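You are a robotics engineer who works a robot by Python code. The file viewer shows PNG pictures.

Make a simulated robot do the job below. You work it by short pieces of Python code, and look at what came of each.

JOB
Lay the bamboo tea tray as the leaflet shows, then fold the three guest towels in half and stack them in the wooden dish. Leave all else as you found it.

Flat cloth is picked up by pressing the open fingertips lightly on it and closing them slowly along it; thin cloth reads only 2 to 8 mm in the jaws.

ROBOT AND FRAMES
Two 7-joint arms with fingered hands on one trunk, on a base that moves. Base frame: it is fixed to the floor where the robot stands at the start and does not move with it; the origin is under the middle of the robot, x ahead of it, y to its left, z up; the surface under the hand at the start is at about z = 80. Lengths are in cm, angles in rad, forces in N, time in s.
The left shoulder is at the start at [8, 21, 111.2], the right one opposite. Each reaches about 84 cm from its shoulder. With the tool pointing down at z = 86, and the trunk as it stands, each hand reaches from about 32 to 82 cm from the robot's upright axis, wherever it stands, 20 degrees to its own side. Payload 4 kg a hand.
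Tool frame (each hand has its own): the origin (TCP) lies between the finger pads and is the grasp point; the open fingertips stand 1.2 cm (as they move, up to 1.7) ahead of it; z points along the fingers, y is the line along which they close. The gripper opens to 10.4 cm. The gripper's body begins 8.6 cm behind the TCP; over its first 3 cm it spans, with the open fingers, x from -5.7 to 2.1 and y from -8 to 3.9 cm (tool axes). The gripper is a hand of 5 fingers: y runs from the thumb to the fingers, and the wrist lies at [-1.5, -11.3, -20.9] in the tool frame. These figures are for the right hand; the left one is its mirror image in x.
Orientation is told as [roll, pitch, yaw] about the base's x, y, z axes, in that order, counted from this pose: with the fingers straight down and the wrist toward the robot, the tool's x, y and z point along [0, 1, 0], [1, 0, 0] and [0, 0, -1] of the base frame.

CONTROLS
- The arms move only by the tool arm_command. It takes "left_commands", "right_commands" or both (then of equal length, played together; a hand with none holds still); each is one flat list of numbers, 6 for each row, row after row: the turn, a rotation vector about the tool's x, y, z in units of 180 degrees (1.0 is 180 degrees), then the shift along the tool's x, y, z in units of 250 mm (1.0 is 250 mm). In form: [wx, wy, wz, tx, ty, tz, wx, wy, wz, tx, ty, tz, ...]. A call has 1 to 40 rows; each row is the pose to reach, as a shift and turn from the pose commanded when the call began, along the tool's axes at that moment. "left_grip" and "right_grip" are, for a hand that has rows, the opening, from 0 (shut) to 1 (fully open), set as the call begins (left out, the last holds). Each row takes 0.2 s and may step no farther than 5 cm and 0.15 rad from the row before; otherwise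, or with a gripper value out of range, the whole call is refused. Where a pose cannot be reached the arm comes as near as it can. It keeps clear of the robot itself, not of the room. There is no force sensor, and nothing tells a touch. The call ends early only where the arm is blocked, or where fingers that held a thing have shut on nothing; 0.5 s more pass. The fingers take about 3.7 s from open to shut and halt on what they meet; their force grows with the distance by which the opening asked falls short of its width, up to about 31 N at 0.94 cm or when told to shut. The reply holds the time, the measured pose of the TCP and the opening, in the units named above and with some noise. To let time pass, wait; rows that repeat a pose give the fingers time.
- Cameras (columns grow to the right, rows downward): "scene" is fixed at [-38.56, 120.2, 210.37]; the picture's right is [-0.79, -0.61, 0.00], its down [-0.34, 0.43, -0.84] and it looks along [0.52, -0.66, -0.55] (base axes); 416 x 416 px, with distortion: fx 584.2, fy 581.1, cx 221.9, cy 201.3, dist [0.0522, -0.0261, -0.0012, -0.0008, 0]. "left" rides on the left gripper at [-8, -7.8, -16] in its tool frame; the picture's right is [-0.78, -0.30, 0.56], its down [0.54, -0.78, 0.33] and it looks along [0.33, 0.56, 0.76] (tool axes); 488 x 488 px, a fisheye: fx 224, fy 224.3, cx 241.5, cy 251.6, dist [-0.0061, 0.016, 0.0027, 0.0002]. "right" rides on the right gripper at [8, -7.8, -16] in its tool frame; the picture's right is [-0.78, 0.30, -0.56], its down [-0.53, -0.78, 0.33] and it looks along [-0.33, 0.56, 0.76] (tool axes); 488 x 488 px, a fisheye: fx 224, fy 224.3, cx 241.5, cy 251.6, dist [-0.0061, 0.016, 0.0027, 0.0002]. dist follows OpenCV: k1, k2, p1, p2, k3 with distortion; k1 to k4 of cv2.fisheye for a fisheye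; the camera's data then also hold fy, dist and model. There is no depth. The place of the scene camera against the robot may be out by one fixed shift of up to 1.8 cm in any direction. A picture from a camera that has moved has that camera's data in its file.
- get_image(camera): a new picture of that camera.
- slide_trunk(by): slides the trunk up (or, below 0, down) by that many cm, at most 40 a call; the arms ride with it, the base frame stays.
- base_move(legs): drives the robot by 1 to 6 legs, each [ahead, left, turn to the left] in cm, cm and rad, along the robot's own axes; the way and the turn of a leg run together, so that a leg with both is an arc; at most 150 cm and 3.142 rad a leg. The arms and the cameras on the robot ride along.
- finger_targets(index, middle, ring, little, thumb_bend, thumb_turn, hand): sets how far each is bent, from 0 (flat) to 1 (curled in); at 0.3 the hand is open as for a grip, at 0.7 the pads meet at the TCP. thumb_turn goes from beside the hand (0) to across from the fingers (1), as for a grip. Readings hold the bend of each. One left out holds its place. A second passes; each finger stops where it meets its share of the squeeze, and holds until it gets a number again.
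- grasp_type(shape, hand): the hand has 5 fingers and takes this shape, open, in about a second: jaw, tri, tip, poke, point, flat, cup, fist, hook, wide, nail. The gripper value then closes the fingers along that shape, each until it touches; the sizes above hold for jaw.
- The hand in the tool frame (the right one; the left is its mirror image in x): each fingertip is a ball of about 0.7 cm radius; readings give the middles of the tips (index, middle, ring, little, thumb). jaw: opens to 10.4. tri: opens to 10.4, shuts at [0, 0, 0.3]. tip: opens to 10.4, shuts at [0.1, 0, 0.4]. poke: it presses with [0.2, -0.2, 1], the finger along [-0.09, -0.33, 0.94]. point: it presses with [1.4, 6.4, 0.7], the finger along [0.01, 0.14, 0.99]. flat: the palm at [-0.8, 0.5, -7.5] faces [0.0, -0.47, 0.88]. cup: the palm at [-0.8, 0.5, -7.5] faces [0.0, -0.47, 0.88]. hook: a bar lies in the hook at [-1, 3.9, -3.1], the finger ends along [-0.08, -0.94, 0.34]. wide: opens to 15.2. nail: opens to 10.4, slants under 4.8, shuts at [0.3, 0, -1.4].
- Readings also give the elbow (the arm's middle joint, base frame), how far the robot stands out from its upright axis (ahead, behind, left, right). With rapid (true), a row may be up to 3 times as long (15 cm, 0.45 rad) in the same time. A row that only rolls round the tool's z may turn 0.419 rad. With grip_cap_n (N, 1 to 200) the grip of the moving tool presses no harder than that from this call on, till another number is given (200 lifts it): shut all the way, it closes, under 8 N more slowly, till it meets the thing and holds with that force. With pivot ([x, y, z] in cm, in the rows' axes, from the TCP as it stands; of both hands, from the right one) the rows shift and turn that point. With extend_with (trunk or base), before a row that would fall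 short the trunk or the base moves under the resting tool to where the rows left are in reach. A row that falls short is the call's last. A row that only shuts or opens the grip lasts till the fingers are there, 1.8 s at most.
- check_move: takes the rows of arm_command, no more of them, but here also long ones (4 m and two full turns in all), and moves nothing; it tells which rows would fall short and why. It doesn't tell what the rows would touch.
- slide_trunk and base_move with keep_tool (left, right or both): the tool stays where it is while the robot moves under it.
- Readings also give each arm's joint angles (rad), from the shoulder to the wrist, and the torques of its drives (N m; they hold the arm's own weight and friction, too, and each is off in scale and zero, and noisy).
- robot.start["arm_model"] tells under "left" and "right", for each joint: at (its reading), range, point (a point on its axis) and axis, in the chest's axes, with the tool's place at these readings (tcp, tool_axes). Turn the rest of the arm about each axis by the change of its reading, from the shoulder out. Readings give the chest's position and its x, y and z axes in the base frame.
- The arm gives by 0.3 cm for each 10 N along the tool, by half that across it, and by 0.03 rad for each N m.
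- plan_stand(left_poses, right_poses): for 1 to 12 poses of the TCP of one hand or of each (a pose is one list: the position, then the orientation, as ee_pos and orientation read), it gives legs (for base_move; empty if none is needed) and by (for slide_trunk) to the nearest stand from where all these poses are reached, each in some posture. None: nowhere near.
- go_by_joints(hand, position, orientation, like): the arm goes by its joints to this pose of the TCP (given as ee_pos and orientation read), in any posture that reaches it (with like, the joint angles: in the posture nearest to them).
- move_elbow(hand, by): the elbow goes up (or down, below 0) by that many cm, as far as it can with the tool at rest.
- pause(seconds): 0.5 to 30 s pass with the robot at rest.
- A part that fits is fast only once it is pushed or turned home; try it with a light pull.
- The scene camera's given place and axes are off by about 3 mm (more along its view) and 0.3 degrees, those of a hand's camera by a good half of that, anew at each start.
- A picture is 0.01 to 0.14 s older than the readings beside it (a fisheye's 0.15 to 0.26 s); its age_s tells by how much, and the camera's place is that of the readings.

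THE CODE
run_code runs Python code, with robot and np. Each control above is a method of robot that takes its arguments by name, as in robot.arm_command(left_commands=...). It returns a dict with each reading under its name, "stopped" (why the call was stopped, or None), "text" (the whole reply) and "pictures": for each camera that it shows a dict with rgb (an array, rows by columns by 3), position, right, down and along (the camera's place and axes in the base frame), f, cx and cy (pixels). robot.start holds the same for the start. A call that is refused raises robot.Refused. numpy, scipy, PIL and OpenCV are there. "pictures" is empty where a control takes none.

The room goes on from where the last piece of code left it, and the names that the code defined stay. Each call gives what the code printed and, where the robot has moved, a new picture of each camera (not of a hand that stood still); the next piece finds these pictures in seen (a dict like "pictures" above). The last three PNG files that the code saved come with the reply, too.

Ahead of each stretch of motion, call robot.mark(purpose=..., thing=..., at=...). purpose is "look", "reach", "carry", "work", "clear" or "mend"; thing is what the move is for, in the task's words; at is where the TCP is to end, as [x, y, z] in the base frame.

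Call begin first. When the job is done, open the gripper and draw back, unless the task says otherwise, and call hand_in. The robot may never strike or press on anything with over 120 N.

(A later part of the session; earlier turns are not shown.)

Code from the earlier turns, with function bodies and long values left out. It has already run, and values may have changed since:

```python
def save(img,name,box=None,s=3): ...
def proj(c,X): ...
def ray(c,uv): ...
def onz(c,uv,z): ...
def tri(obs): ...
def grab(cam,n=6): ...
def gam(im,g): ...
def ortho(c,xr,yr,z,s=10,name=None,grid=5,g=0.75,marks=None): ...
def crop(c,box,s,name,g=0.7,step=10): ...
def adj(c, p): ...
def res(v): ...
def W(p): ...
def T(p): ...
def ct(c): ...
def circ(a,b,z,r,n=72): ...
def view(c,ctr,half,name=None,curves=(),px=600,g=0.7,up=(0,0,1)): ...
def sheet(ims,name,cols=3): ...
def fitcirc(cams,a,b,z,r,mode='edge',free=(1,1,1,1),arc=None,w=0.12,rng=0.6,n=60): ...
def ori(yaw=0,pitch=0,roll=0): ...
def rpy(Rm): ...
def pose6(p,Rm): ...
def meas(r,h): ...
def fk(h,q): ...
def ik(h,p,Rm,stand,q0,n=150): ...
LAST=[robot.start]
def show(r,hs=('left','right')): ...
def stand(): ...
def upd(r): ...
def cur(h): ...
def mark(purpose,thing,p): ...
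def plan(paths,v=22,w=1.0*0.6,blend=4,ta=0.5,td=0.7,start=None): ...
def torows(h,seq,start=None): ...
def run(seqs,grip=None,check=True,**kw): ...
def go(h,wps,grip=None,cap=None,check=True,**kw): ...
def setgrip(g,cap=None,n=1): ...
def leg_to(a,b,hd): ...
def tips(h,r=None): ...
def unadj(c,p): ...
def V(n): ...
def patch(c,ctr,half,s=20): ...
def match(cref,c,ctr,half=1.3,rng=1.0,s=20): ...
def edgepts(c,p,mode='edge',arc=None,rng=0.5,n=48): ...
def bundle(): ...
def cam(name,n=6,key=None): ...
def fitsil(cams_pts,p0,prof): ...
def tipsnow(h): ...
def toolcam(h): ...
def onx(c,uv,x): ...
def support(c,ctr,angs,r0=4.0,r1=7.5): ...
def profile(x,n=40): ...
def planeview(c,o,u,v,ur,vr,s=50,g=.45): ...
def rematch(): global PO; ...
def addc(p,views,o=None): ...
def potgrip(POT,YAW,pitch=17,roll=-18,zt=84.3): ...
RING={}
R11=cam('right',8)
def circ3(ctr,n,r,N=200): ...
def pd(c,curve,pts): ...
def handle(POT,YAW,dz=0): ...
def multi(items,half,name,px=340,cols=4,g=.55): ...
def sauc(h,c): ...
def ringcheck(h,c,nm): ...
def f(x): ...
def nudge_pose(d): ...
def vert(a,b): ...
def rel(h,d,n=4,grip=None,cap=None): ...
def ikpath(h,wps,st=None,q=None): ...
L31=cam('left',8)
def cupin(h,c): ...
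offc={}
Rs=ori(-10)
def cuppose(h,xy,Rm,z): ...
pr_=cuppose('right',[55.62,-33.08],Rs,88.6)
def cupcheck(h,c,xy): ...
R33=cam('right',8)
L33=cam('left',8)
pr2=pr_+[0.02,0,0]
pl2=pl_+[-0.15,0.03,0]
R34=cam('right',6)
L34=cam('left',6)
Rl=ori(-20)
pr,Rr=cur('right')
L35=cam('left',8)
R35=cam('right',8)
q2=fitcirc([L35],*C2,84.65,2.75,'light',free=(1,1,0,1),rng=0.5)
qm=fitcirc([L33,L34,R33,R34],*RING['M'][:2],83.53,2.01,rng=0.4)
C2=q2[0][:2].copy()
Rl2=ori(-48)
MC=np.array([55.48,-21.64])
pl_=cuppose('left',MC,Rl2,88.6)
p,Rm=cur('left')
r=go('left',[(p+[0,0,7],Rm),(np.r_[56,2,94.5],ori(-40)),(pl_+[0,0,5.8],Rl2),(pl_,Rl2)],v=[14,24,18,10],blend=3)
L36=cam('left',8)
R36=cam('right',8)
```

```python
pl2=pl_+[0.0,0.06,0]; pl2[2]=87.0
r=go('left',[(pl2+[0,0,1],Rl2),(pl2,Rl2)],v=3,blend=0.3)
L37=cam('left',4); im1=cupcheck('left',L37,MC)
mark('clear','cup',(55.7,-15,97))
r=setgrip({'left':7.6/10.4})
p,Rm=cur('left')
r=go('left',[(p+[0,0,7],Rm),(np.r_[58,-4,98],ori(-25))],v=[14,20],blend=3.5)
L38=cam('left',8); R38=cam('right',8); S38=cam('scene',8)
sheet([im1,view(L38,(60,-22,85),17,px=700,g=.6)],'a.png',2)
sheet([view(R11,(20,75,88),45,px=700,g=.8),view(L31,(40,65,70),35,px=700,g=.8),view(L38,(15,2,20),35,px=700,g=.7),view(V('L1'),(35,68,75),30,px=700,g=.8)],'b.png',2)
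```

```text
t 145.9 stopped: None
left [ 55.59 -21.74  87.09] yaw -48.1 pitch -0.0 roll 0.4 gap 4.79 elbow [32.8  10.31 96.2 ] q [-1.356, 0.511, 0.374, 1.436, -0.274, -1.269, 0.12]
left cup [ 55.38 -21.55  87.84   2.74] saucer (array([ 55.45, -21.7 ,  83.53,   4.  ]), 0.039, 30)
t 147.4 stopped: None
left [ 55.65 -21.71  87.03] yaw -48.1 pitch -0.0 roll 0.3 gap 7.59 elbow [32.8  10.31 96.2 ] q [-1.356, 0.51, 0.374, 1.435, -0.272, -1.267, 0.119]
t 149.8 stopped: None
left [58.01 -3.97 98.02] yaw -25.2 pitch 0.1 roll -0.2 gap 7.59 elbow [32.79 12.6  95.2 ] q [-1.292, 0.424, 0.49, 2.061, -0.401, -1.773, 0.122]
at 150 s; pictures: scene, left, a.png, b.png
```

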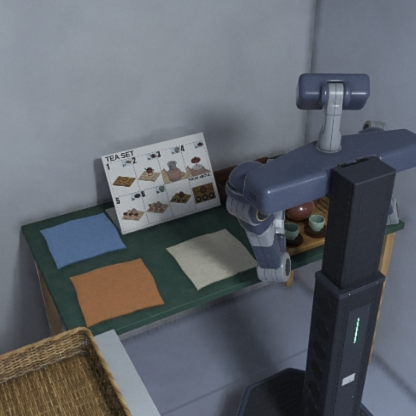

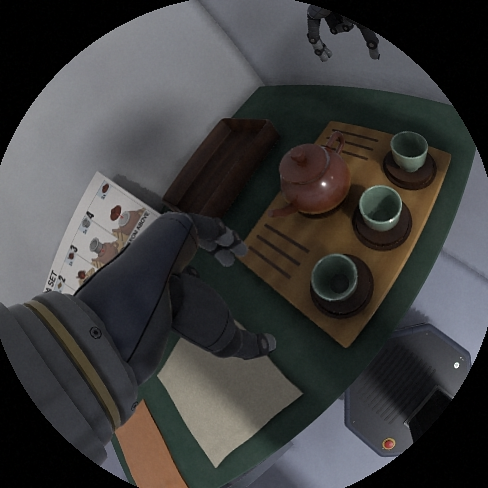

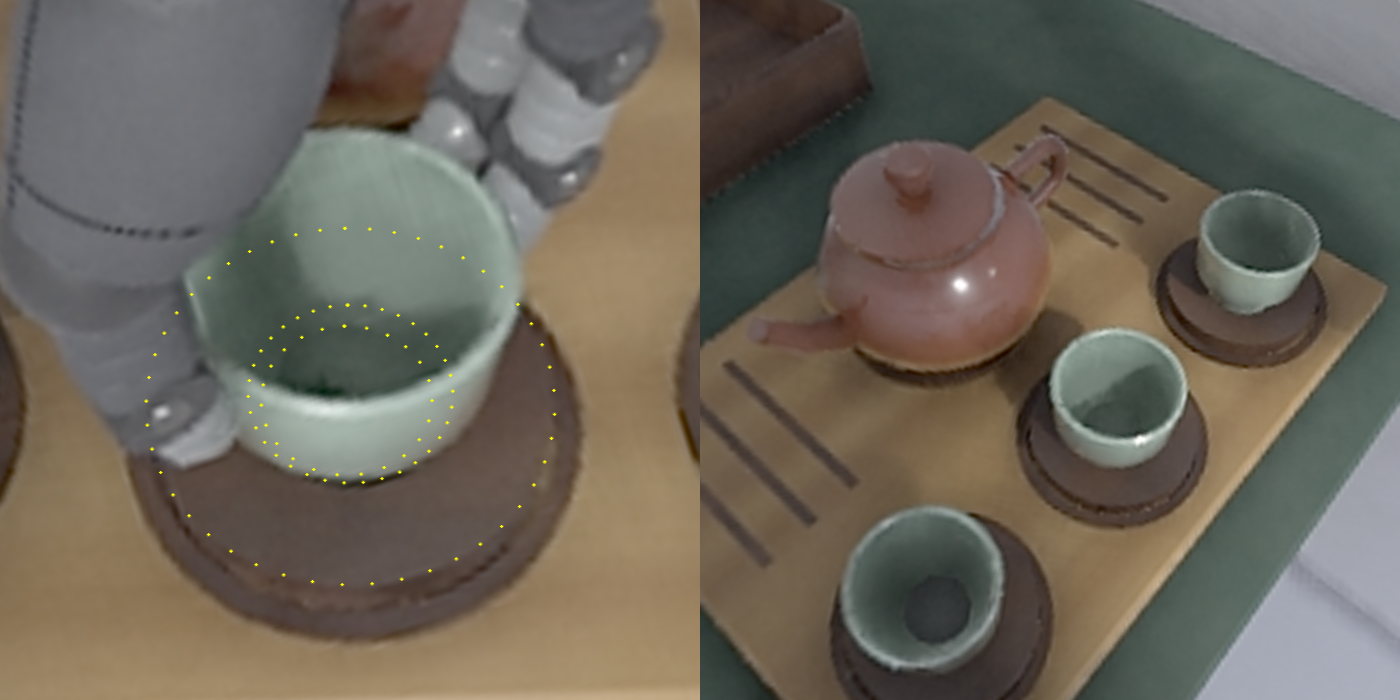

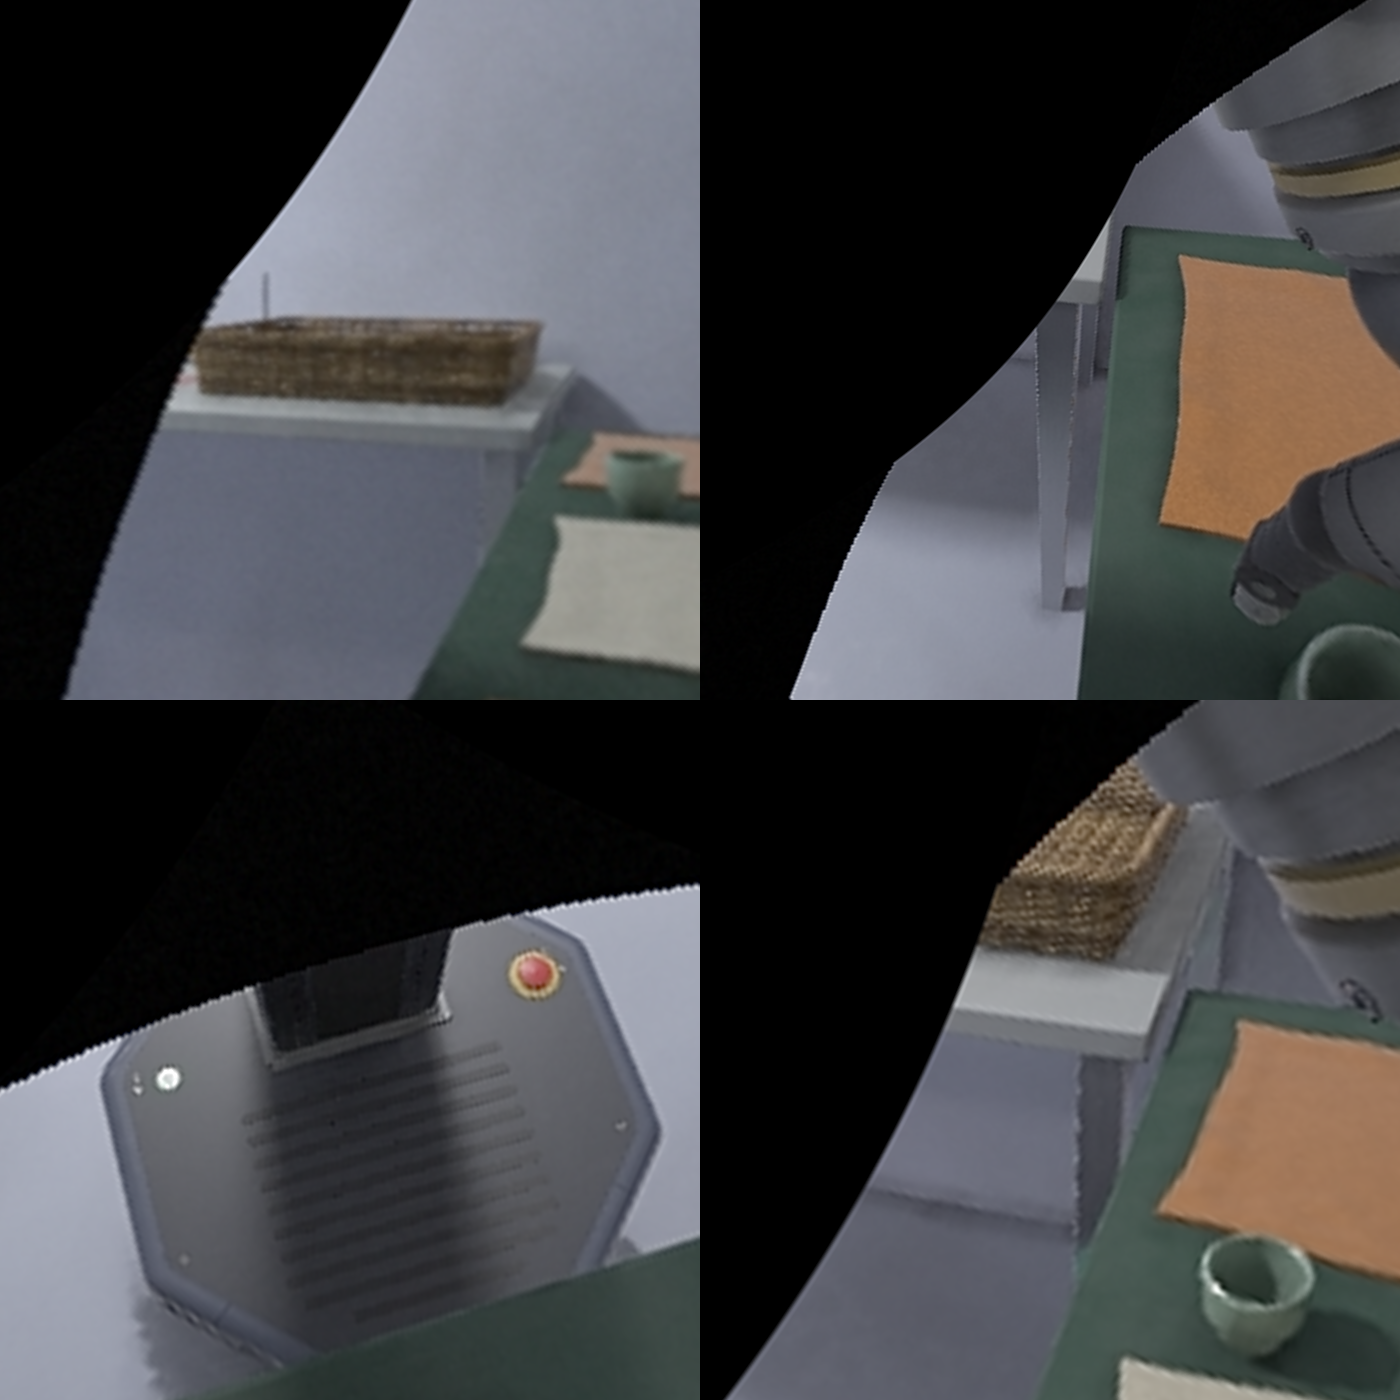

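```python
print('cupR',fitcirc([L38,R38],55.6,-33.1,87.7,2.74,'light',rng=0.4))
print('cupM',fitcirc([L38,R38],55.5,-21.65,87.7,2.74,'light',rng=0.4,arc=[None,(180,360)]))
print('cupL',fitcirc([L38,L36,S38],55.65,-10.25,87.7,2.74,'light',rng=0.4))
v1=view(R11,(20,75,88),45,px=700)[1]; v2=view(L31,(40,65,70),35,px=700)[1]; v3=view(L38,(15,2,20),35,px=700)[1]; v4=view(V('L1'),(35,68,75),30,px=700)[1]
print('side table corner',tri([(v1,(533,428)),(v2,(398,283)),(v4,(450,317)),(V('S0'),(114,329.5))]))
print('basket top corner',tri([(v1,(522,333)),(v4,(415,180)),(V('S0'),(87,329))]))
print('side leg foot',onz(v2,[(352,608)],0))
for z in (15,20,25): print(z,'column front',onz(v3,[(272,362),(448,318)],z),'base',onz(v3,[(100,385),(658,432),(582,245),(148,580)],z))
print('leaflet',tri([(V('L0'),(157.3,79)),(V('R0'),(211.5,15)),(V('S0'),(100.7,155.6))]),tri([(V('L0'),(203.3,153.8)),(V('R0'),(145.3,72.8)),(V('S0'),(122,234.5))]),tri([(V('R0'),(297,89.3)),(V('S0'),(202.3,131.5))]))
ortho(S38,(44,116),(0,76),80.25,13,'a.png'); ortho(L31,(44,82),(0,76),80.25,17,'b.png',grid=1); ortho(L35,(44,82),(0,76),80.25,17,'c.png',grid=0);
```

```text
cupR (array([ 55.44, -33.02,  87.45,   2.77]), 0.037, 104)
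cupM (array([ 55.49, -21.38,  87.58,   2.75]), 0.02, 73)
cupL (array([ 55.76, -10.08,  87.39,   2.79]), 0.024, 129)
side table corner (array([44.45, 61.77, 81.85]), [0.55, 0.55, 1.23, 0.37])
basket top corner (array([40.78, 70.17, 90.42]), [1.73, 1.03, 0.87])
side leg foot [[40.59 63.74  0.  ]]
15 column front [[12.2  -5.7  15.  ]
 [12.8  13.56 15.  ]] base [[  9.49 -23.49  15.  ]
 [ 30.88  30.12  15.  ]
 [  8.87  30.36  15.  ]
 [ 30.39 -23.13  15.  ]]
20 column front [[13.98 -5.8  20.  ]
 [14.56 12.49 20.  ]] base [[ 11.41 -22.7   20.  ]
 [ 31.72  28.21  20.  ]
 [ 10.83  28.44  20.  ]
 [ 31.26 -22.36  20.  ]]
25 column front [[15.77 -5.91 25.  ]
 [16.31 11.41 25.  ]] base [[ 13.34 -21.91  25.  ]
 [ 32.56  26.3   25.  ]
 [ 12.78  26.51  25.  ]
 [ 32.12 -21.58  25.  ]]
leaflet (array([106.35,  41.46, 106.32]), [0.08, 0.07, 0.04]) (array([91.1 , 41.5 , 80.02]), [0.08, 0.11, 0.13]) (array([106.25,  -0.68, 106.42]), [0.01, 0.01])
at 150 s; pictures: a.png, b.png, c.png
```

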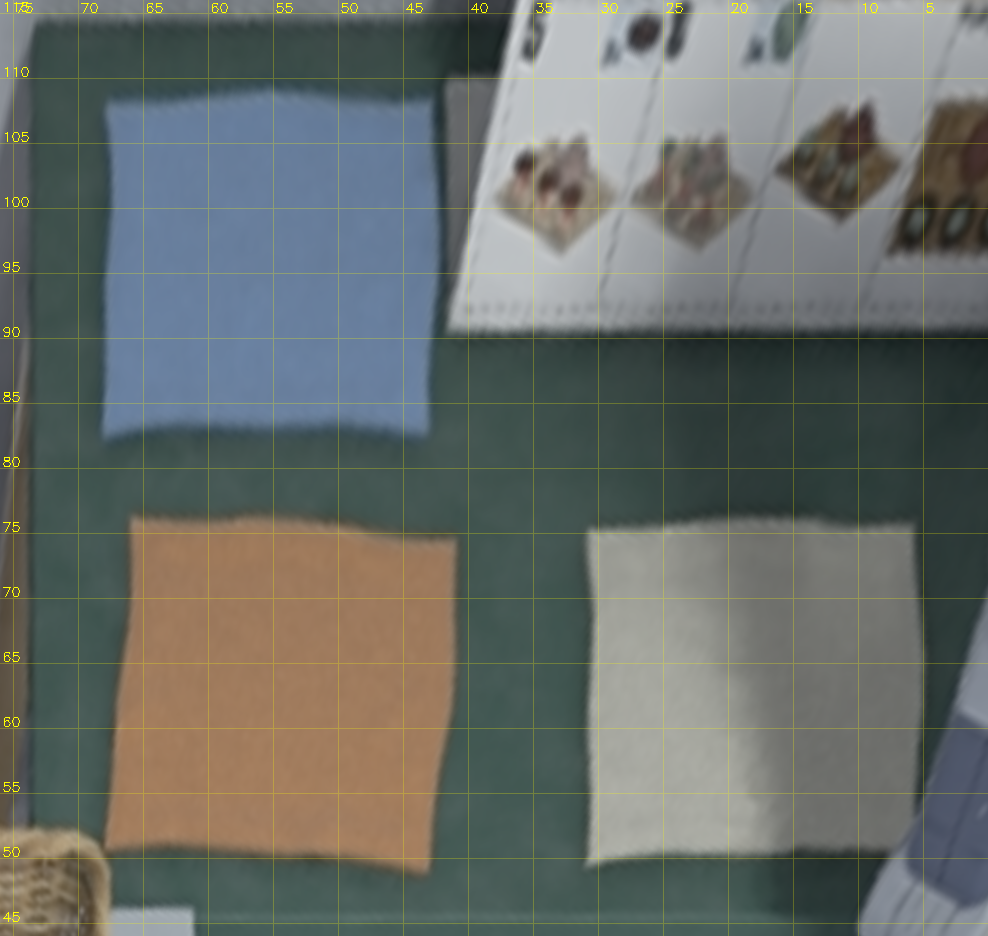

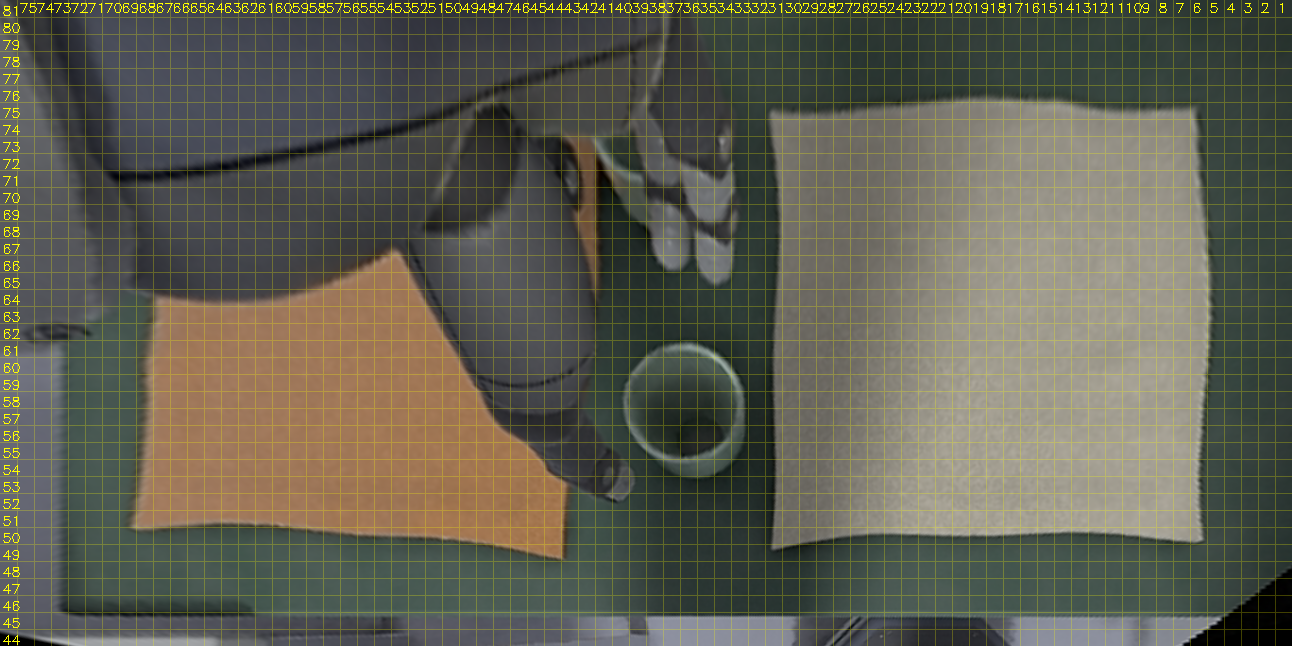

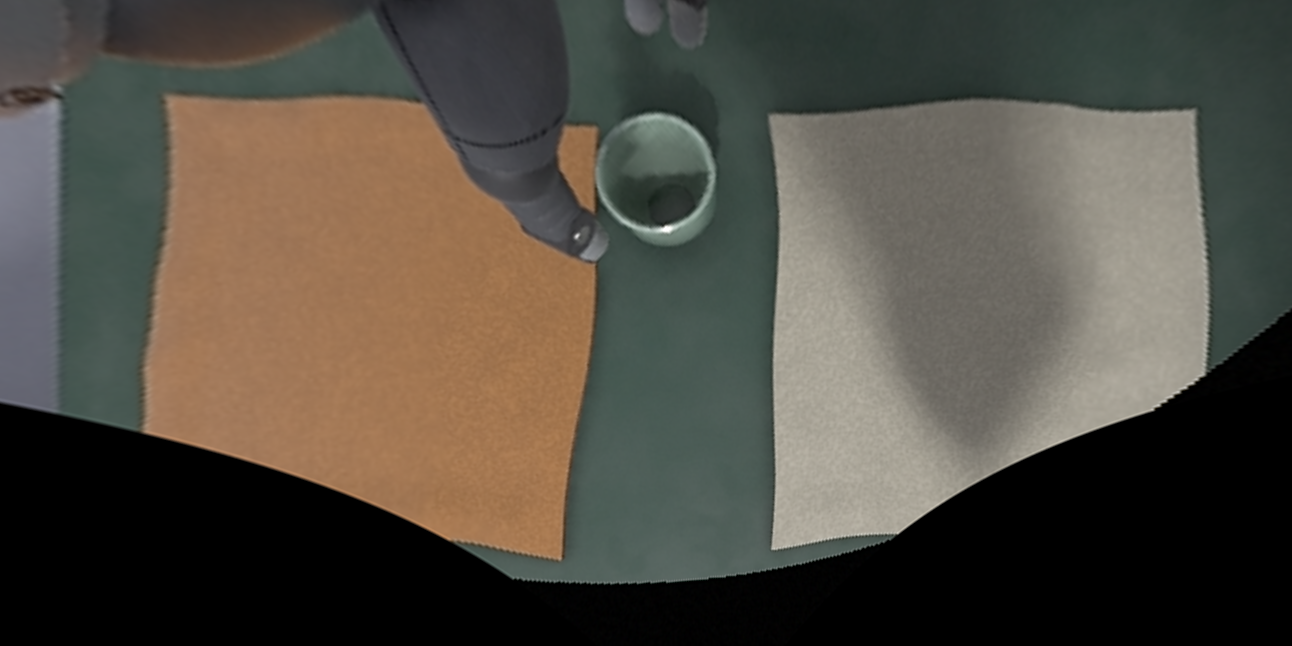

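```python
def pair(c,z,half=9.0,ang=0,yaw=10,roll=6,pitch=0):
    e=np.array([-np.sin(np.radians(ang)),np.cos(np.radians(ang))]); c=np.asarray(c,float)
    return {'left':(np.r_[c+half*e,z],ori(ang-yaw,pitch,-roll)),'right':(np.r_[c-half*e,z],ori(ang+yaw,pitch,roll))}
def two(ps,grip=None,cap=None,**kw):
    k={} if cap is None else {'grip_cap_n':cap}
    r=run(plan({h:[p[h] for p in ps] for h in ('left','right')},**kw),None if grip is None else {'left':grip,'right':grip},**k); show(r); return r
# dry run of the whole cycle in my own arm model
q={h:np.array(LAST[0][h+'_joint angles']) for h in ('left','right')}
for nm,st,P in [('pick',(22,22,0,131),pair((63.1,18.25),81.3)),('lift',(22,22,0,131),pair((63.1,18.25),98)),('pre',(40,-14.5,0,131),pair((81,-18.35),98)),('low',(40,-14.5,0,131),pair((88,-18.35),91)),('end',(40,-14.5,0,131),pair((102,-18.35),83))]:
    for h in q:
        q[h],e,el,wr=ik(h,*P[h],st,q[h]); print(nm,h,e,q[h],el)
CR=np.array([63.1,18.25])
mark('reach','cream towel',np.r_[CR+[0,9],81.3])
r=upd(robot.slide_trunk(by=8))
r=upd(robot.base_move(legs=[leg_to(22,22,0)])); show(r); print(stand())
P=pair(CR,86); c=robot.check_move(**{h+'_commands':torows(h,[P[h]]) for h in P}); print(c['text'][:400])
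```

```text
pick left 0.0 [-1.21 -0.14  0.68  1.63 -0.08 -0.89  0.45] [ 26.67  48.11 101.48]
pick right 0.0 [ 1.02 -0.31 -0.84  1.68  0.14 -0.91 -0.46] [ 23.06   9.36 102.92]
lift left 0.0 [-1.16  0.12  0.78  2.04 -0.11 -1.48  0.19] [ 29.46  40.57 101.03]
lift right 0.0 [ 1.08  0.04 -1.21  2.11  0.15 -1.48  0.04] [ 28.49  -0.21 101.07]
pre left 0.0 [-1.17  0.12  0.78  2.05 -0.12 -1.48  0.2 ] [ 47.43   4.14 101.03]
pre right 0.0 [ 1.09  0.03 -1.21  2.12  0.14 -1.48  0.03] [ 46.34 -36.42 101.06]
low left 0.0 [-1.05  0.24  0.83  1.69 -0.1  -1.2   0.03] [ 49.53   0.85 101.54]
low right 0.0 [ 0.95  0.27 -1.21  1.75  0.26 -1.18  0.18] [ 50.6  -42.35 101.98]
end left 0.0 [-0.61  0.68  0.82  0.88 -0.22 -0.8  -0.27] [ 61.59  -4.7  106.82]
end right 0.0 [ 0.44  0.71 -1.07  0.95  0.57 -0.73  0.26] [ 64.14 -44.82 107.7 ]
t 153.6 stopped: None
left [ 57.79  15.84 106.  ] yaw -25.2 pitch -0.0 roll 0.0 gap 7.59 elbow [ 32.52  32.19 103.2 ] q [-1.3, 0.431, 0.497, 2.058, -0.41, -1.777, 0.115]
right [ 67.78 -23.18 104.93] yaw -0.3 pitch -0.1 roll -0.1 gap 7.72 elbow [ 35.99 -14.56 106.1 ] q [1.169, 0.639, -0.527, 1.698, 0.672, -1.639, -0.379]
(np.float64(22.46072686325821), np.float64(21.845847403433698), np.float64(-0.13397382085066756), 131.21)
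every row is in reach
left fingertips at the last pose, as now bent (base frame): [[72.0, -3.2, 85.7], [72.9, -1.7, 85.5], [69.8, 3.0, 91.3], [70.4, 4.1, 91.8], [64.9, 2.6, 85.7]]
right fingertips at the last pose, as now bent (base frame): [[66.2, -16.6, 85.7], [65.8, -18.3, 85.5], [60.2, -19.3, 91.2], [59.7, -20.4, 91.7], [57.1, -15.4, 85.7]]
at 154 s; pictures: scene, right, left
```

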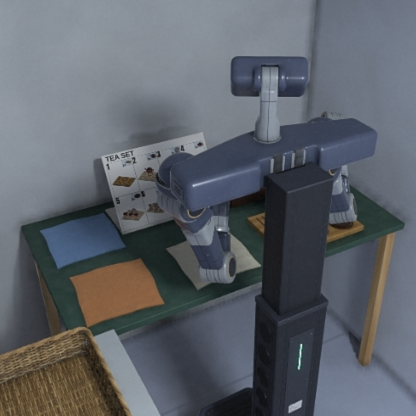

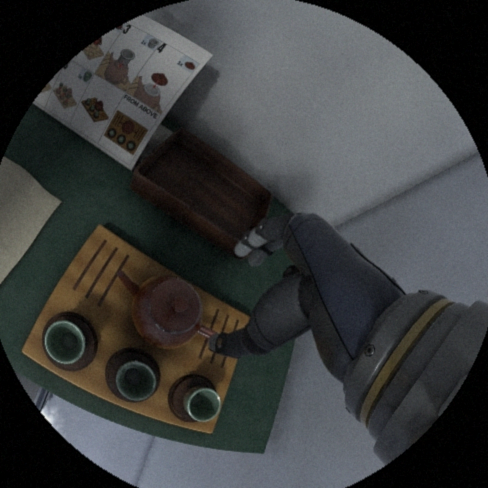

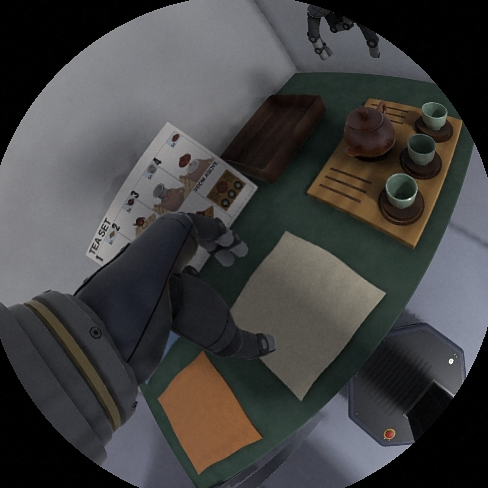

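```python
R39=cam('right',8); L39=cam('left',8)
ortho(R39,(46,80),(-43,0),84,22,'b.png',grid=0)
r=two([pair(CR+[0,-1],98,half=12),pair(CR,90),pair(CR,84)],grip=5.0/10.4,v=[22,18,12],blend=5)
print(r['left_fingertips'],r['right_fingertips'])
print(tips('left')[[0,1,4]],tips('right')[[0,1,4]])
L40=cam('left',6); R40=cam('right',6)
sheet([ortho(c,(46,80),(2,35),80.3,20,g=.6) for c in (L40,R40)],'a.png',2)
```

```text
t 157.7 stopped: None
left [63.09 27.19 83.99] yaw -10.2 pitch -0.1 roll -6.0 gap 5.05 elbow [ 27.    48.54 101.9 ] q [-1.187, -0.164, 0.651, 1.73, -0.072, -0.965, 0.456]
right [63.11  9.28 83.98] yaw 9.8 pitch -0.0 roll 6.0 gap 4.98 elbow [ 22.69   8.25 103.1 ] q [0.883, -0.309, -0.768, 1.785, 0.108, -0.977, -0.374]
[[-0.92, 3.27, 0.42], [0.89, 3.23, 0.4], [2.42, -0.67, -5.68], [3.59, -0.83, -6.15], [0.03, -3.34, 0.27]] [[0.89, 3.28, 0.4], [-0.81, 3.22, 0.4], [-2.57, -0.72, -5.54], [-3.58, -0.75, -6.17], [-0.05, -3.33, 0.28]]
[[66.14 25.67 83.66]
 [66.42 27.45 83.49]
 [59.8  27.79 83.73]] [[66.18 10.75 83.68]
 [66.41  9.07 83.5 ]
 [59.83  8.69 83.7 ]]
at 158 s; pictures: scene, right, left, b.png, a.png
```

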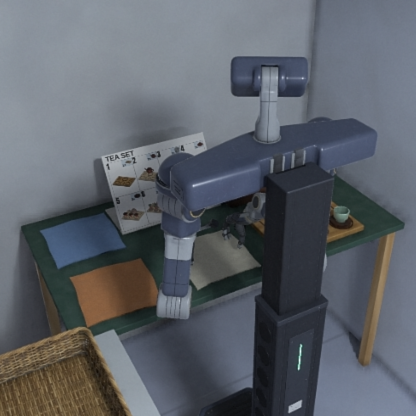

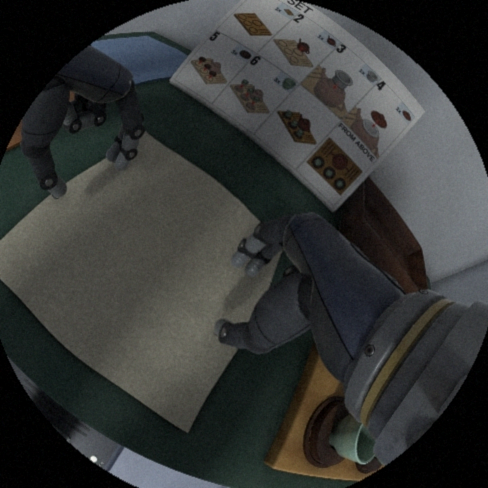

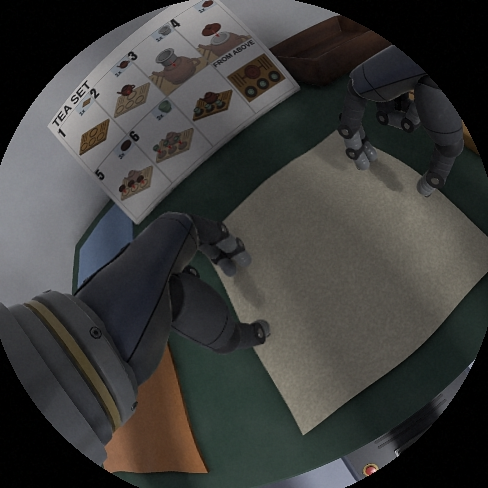

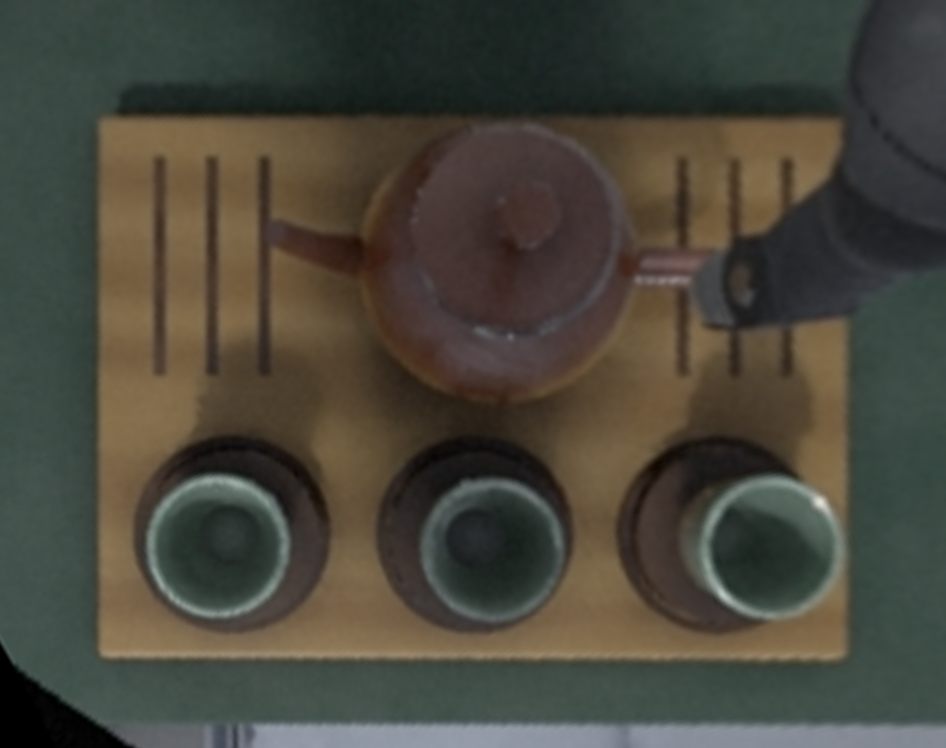

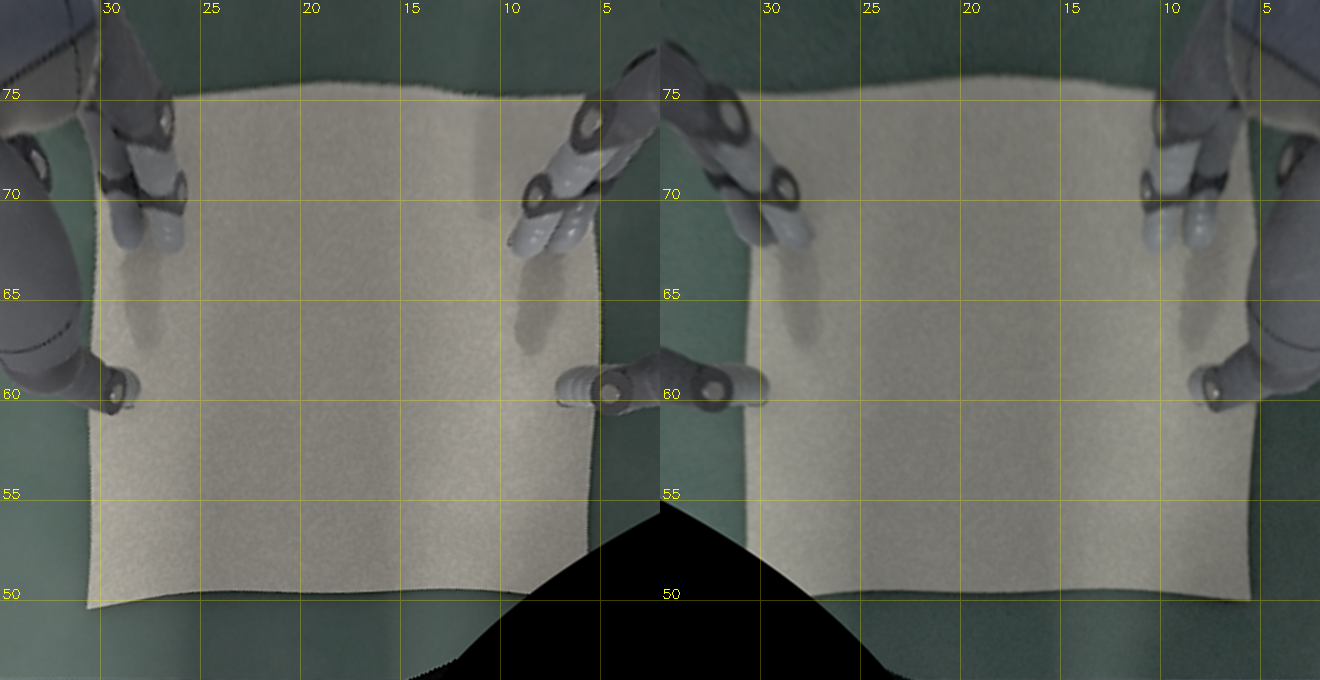

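```python
CR=np.array([62.97,18.0]); PK=dict(yaw=12,roll=4,pitch=0.7)
t0={h:np.array(LAST[0][h+'_joint torques']) for h in ('left','right')}
r=two([pair(CR,82.2,**PK),pair(CR,81.3,**PK)],v=[6,2.5],blend=0.3)
for h in ('left','right'): print(h,np.array(r[h+'_joint torques'])-t0[h],r[h+'_fingertips'],tips(h)[[0,1,4]])
L41=cam('left',6); R41=cam('right',6)
sheet([view(L41,np.r_[CR-[0,9],81],7,px=700,g=.6),view(R41,np.r_[CR+[0,9],81],7,px=700,g=.6)],'a.png',2)
```

```text
t 159.5 stopped: None
left [62.97 27.02 81.45] yaw -12.1 pitch 0.8 roll -4.1 gap 5.02 elbow [ 26.98  48.85 101.9 ] q [-1.194, -0.173, 0.621, 1.649, -0.117, -0.876, 0.471]
right [62.95  9.03 81.44] yaw 12.2 pitch 0.9 roll 3.8 gap 5.02 elbow [ 22.32   8.31 103.2 ] q [0.852, -0.318, -0.719, 1.709, 0.138, -0.881, -0.471]
left [ 0.37 -1.22  0.22 -0.93 -0.13 -0.56 -0.02] [[-0.92, 3.27, 0.42], [0.89, 3.23, 0.4], [2.42, -0.67, -5.68], [3.59, -0.83, -6.15], [0.03, -3.34, 0.27]] [[65.97 25.41 81.14]
 [66.31 27.18 81.03]
 [59.71 27.73 81.13]]
right [ 0.17 -0.18  0.71 -1.25 -0.3  -0.33 -0.05] [[0.89, 3.28, 0.4], [-0.81, 3.22, 0.4], [-2.57, -0.72, -5.54], [-3.58, -0.75, -6.17], [-0.05, -3.33, 0.28]] [[65.97 10.61 81.15]
 [66.27  8.94 81.04]
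 [59.71  8.29 81.1 ]]
at 159 s; pictures: scene, right, left, a.png
```

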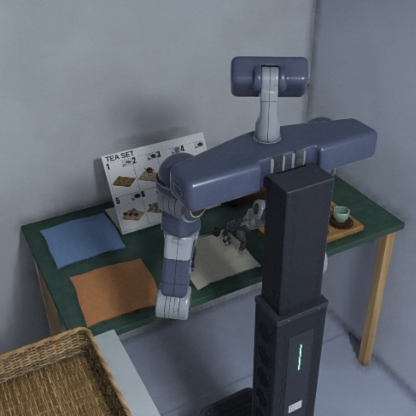

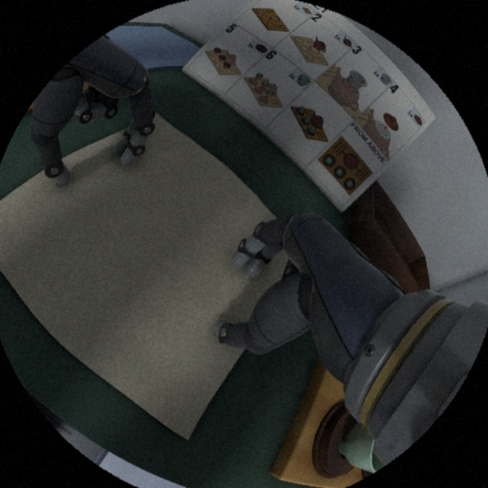

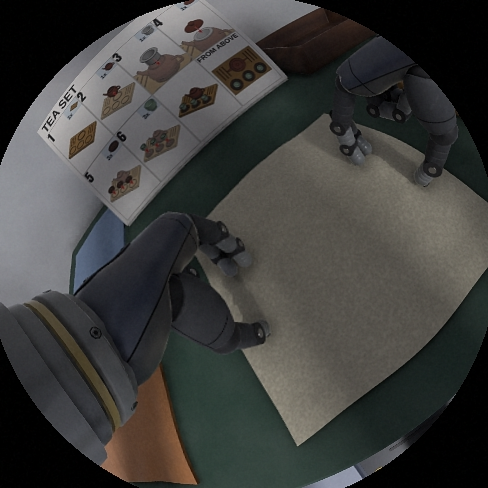

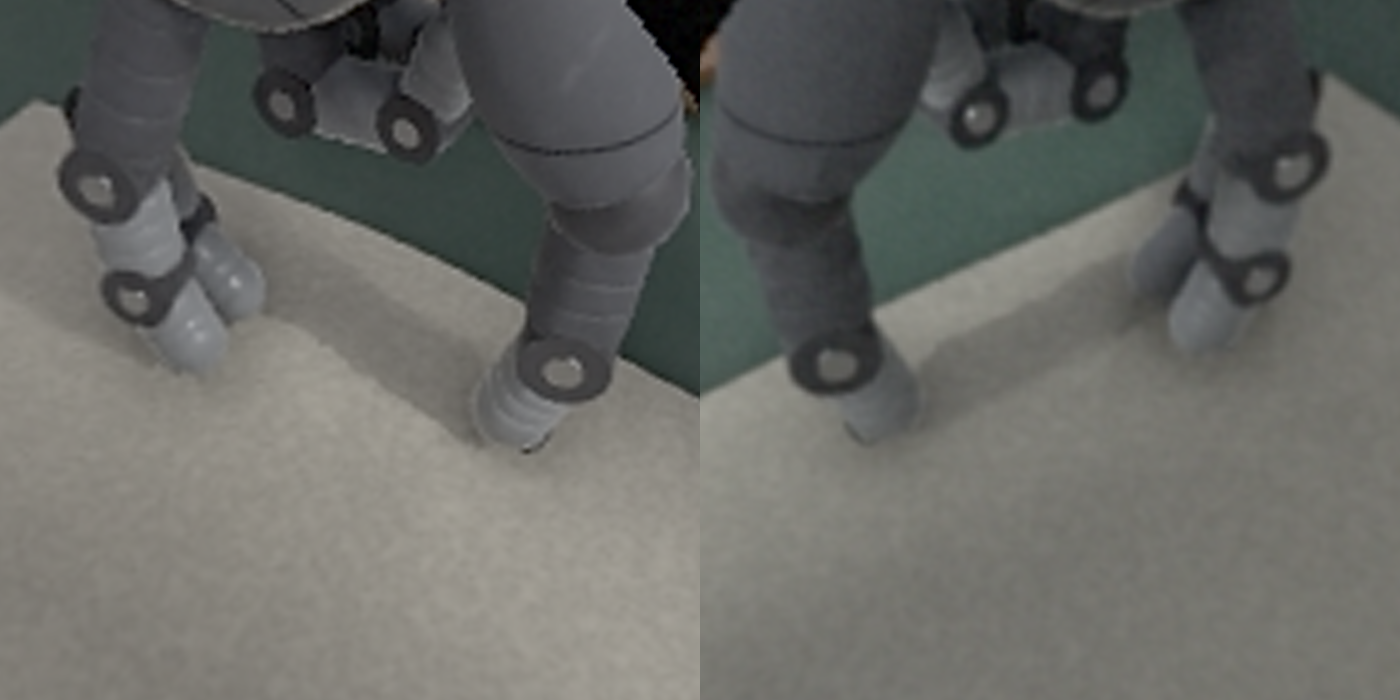

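```python
mark('work','cream towel',np.r_[CR+[0,9],81.4])
r=setgrip({'left':0,'right':0},cap=25,n=10)
for h in ('left','right'): print(h,r[h+'_fingertips'])
L42=cam('left',6); R42=cam('right',6)
sheet([view(L42,np.r_[CR-[0,9],81],7,px=700,g=.6),view(R42,np.r_[CR+[0,9],81],7,px=700,g=.6)],'a.png',2)
sheet([ortho(c,(46,80),(2,35),80.3,20,g=.6) for c in (L42,R42)],'b.png',2)
```

```text
t 164.0 stopped: None
left [62.9  26.71 81.64] yaw -12.2 pitch 1.0 roll -4.4 gap 0.0 elbow [ 27.02  48.76 101.9 ] q [-1.196, -0.169, 0.62, 1.653, -0.115, -0.876, 0.471]
right [62.96  9.16 81.69] yaw 12.2 pitch 1.2 roll 3.9 gap 0.0 elbow [ 22.32   8.31 103.2 ] q [0.852, -0.318, -0.721, 1.714, 0.14, -0.883, -0.468]
left [[-0.88, -0.2, 0.23], [1.42, 0.71, 0.26], [2.47, -0.37, -6.56], [3.7, -0.5, -7.18], [0.16, -0.69, 0.2]]
right [[0.98, 0.03, 0.31], [-0.82, 0.16, 0.5], [-2.5, -0.5, -6.48], [-3.71, -0.53, -7.0], [0.15, -1.52, 0.34]]
at 164 s; pictures: scene, right, left, a.png, b.png
```

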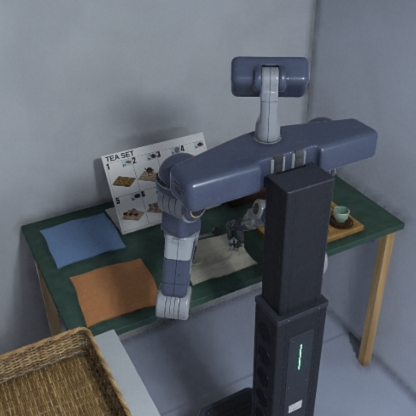

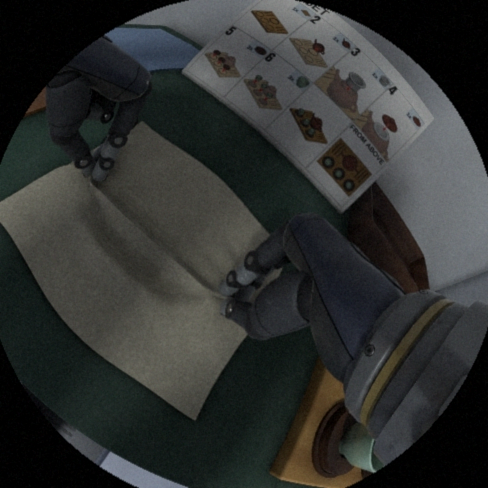

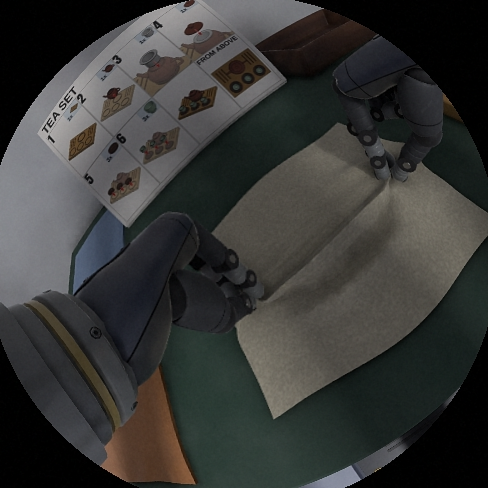

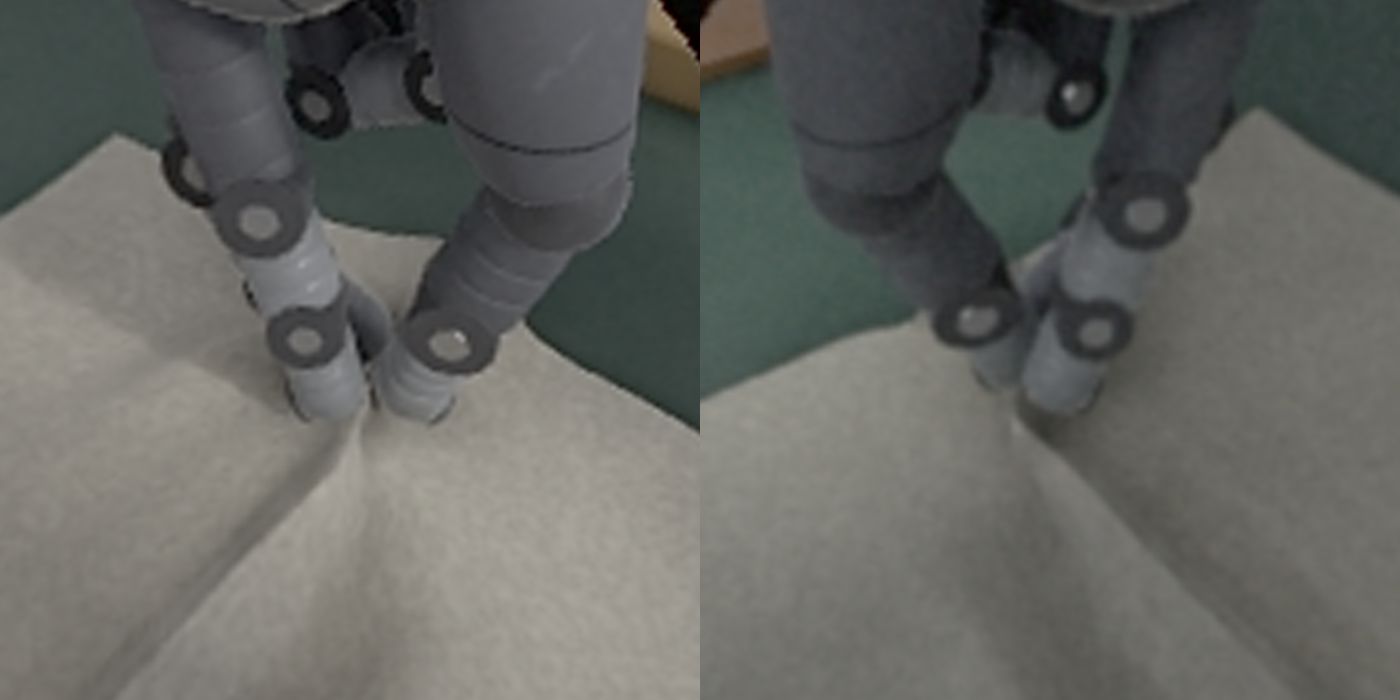

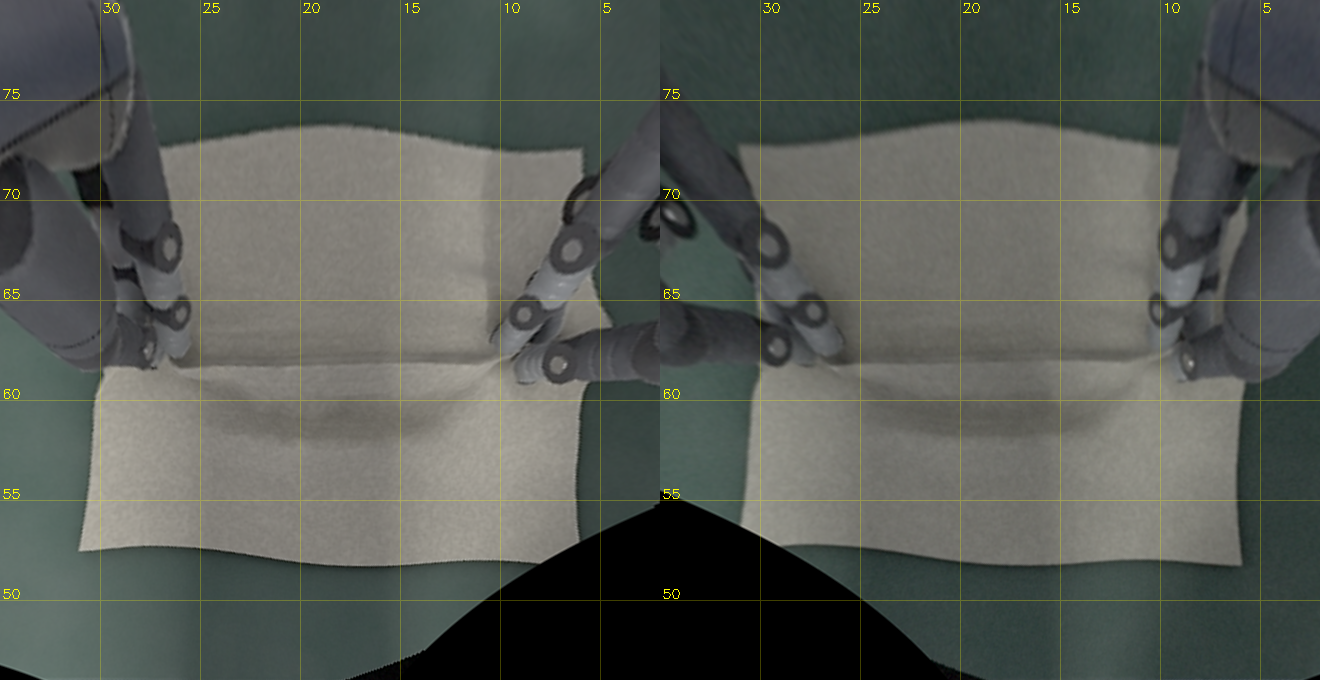

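```python
def rel2(d,n=6,grip=None,cap=None,dl=None):
    a={}
    for h in ('left','right'):
        p,Rm=cur(h); rows=[]; dd=np.asarray(dl if (dl is not None and h=='left') else d,float)
        for i in range(1,n+1):
            s=0.5-0.5*np.cos(np.pi*i/n); rows+=[0,0,0]+[float(x) for x in Rm.T@dd*s/25]
        a[h+'_commands']=rows
        if grip is not None: a[h+'_grip']=grip
    if cap is not None: a['grip_cap_n']=cap
    r=upd(robot.arm_command(**a)); show(r); return r
r=rel2([0,0,5.3],7)
for h in ('left','right'): print(h,r[h+'_fingertips'])
L43=cam('left',6); R43=cam('right',6)
sheet([view(L43,np.r_[CR-[0,9],84],9,px=700,g=.6),view(R43,np.r_[CR+[0,9],84],9,px=700,g=.6)],'a.png',2)
```

```text
t 166.6 stopped: None
left [62.98 27.   86.58] yaw -12.1 pitch 0.8 roll -4.0 gap 0.0 elbow [ 27.07  48.13 101.8 ] q [-1.173, -0.15, 0.63, 1.808, -0.094, -1.045, 0.41]
right [63.01  8.92 86.57] yaw 12.2 pitch 0.9 roll 3.8 gap 0.0 elbow [ 22.64   8.12 103.1 ] q [0.867, -0.309, -0.773, 1.869, 0.091, -1.047, -0.4]
left [[-0.71, -0.59, 0.12], [1.42, 0.94, 0.42], [2.47, -0.37, -6.56], [3.7, -0.5, -7.18], [0.2, -0.14, 0.03]]
right [[0.86, 0.29, 0.37], [-1.01, -0.01, 0.37], [-2.44, -0.32, -6.74], [-3.68, -0.44, -7.21], [-0.03, -0.63, 0.11]]
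at 167 s; pictures: scene, right, left, a.png
```

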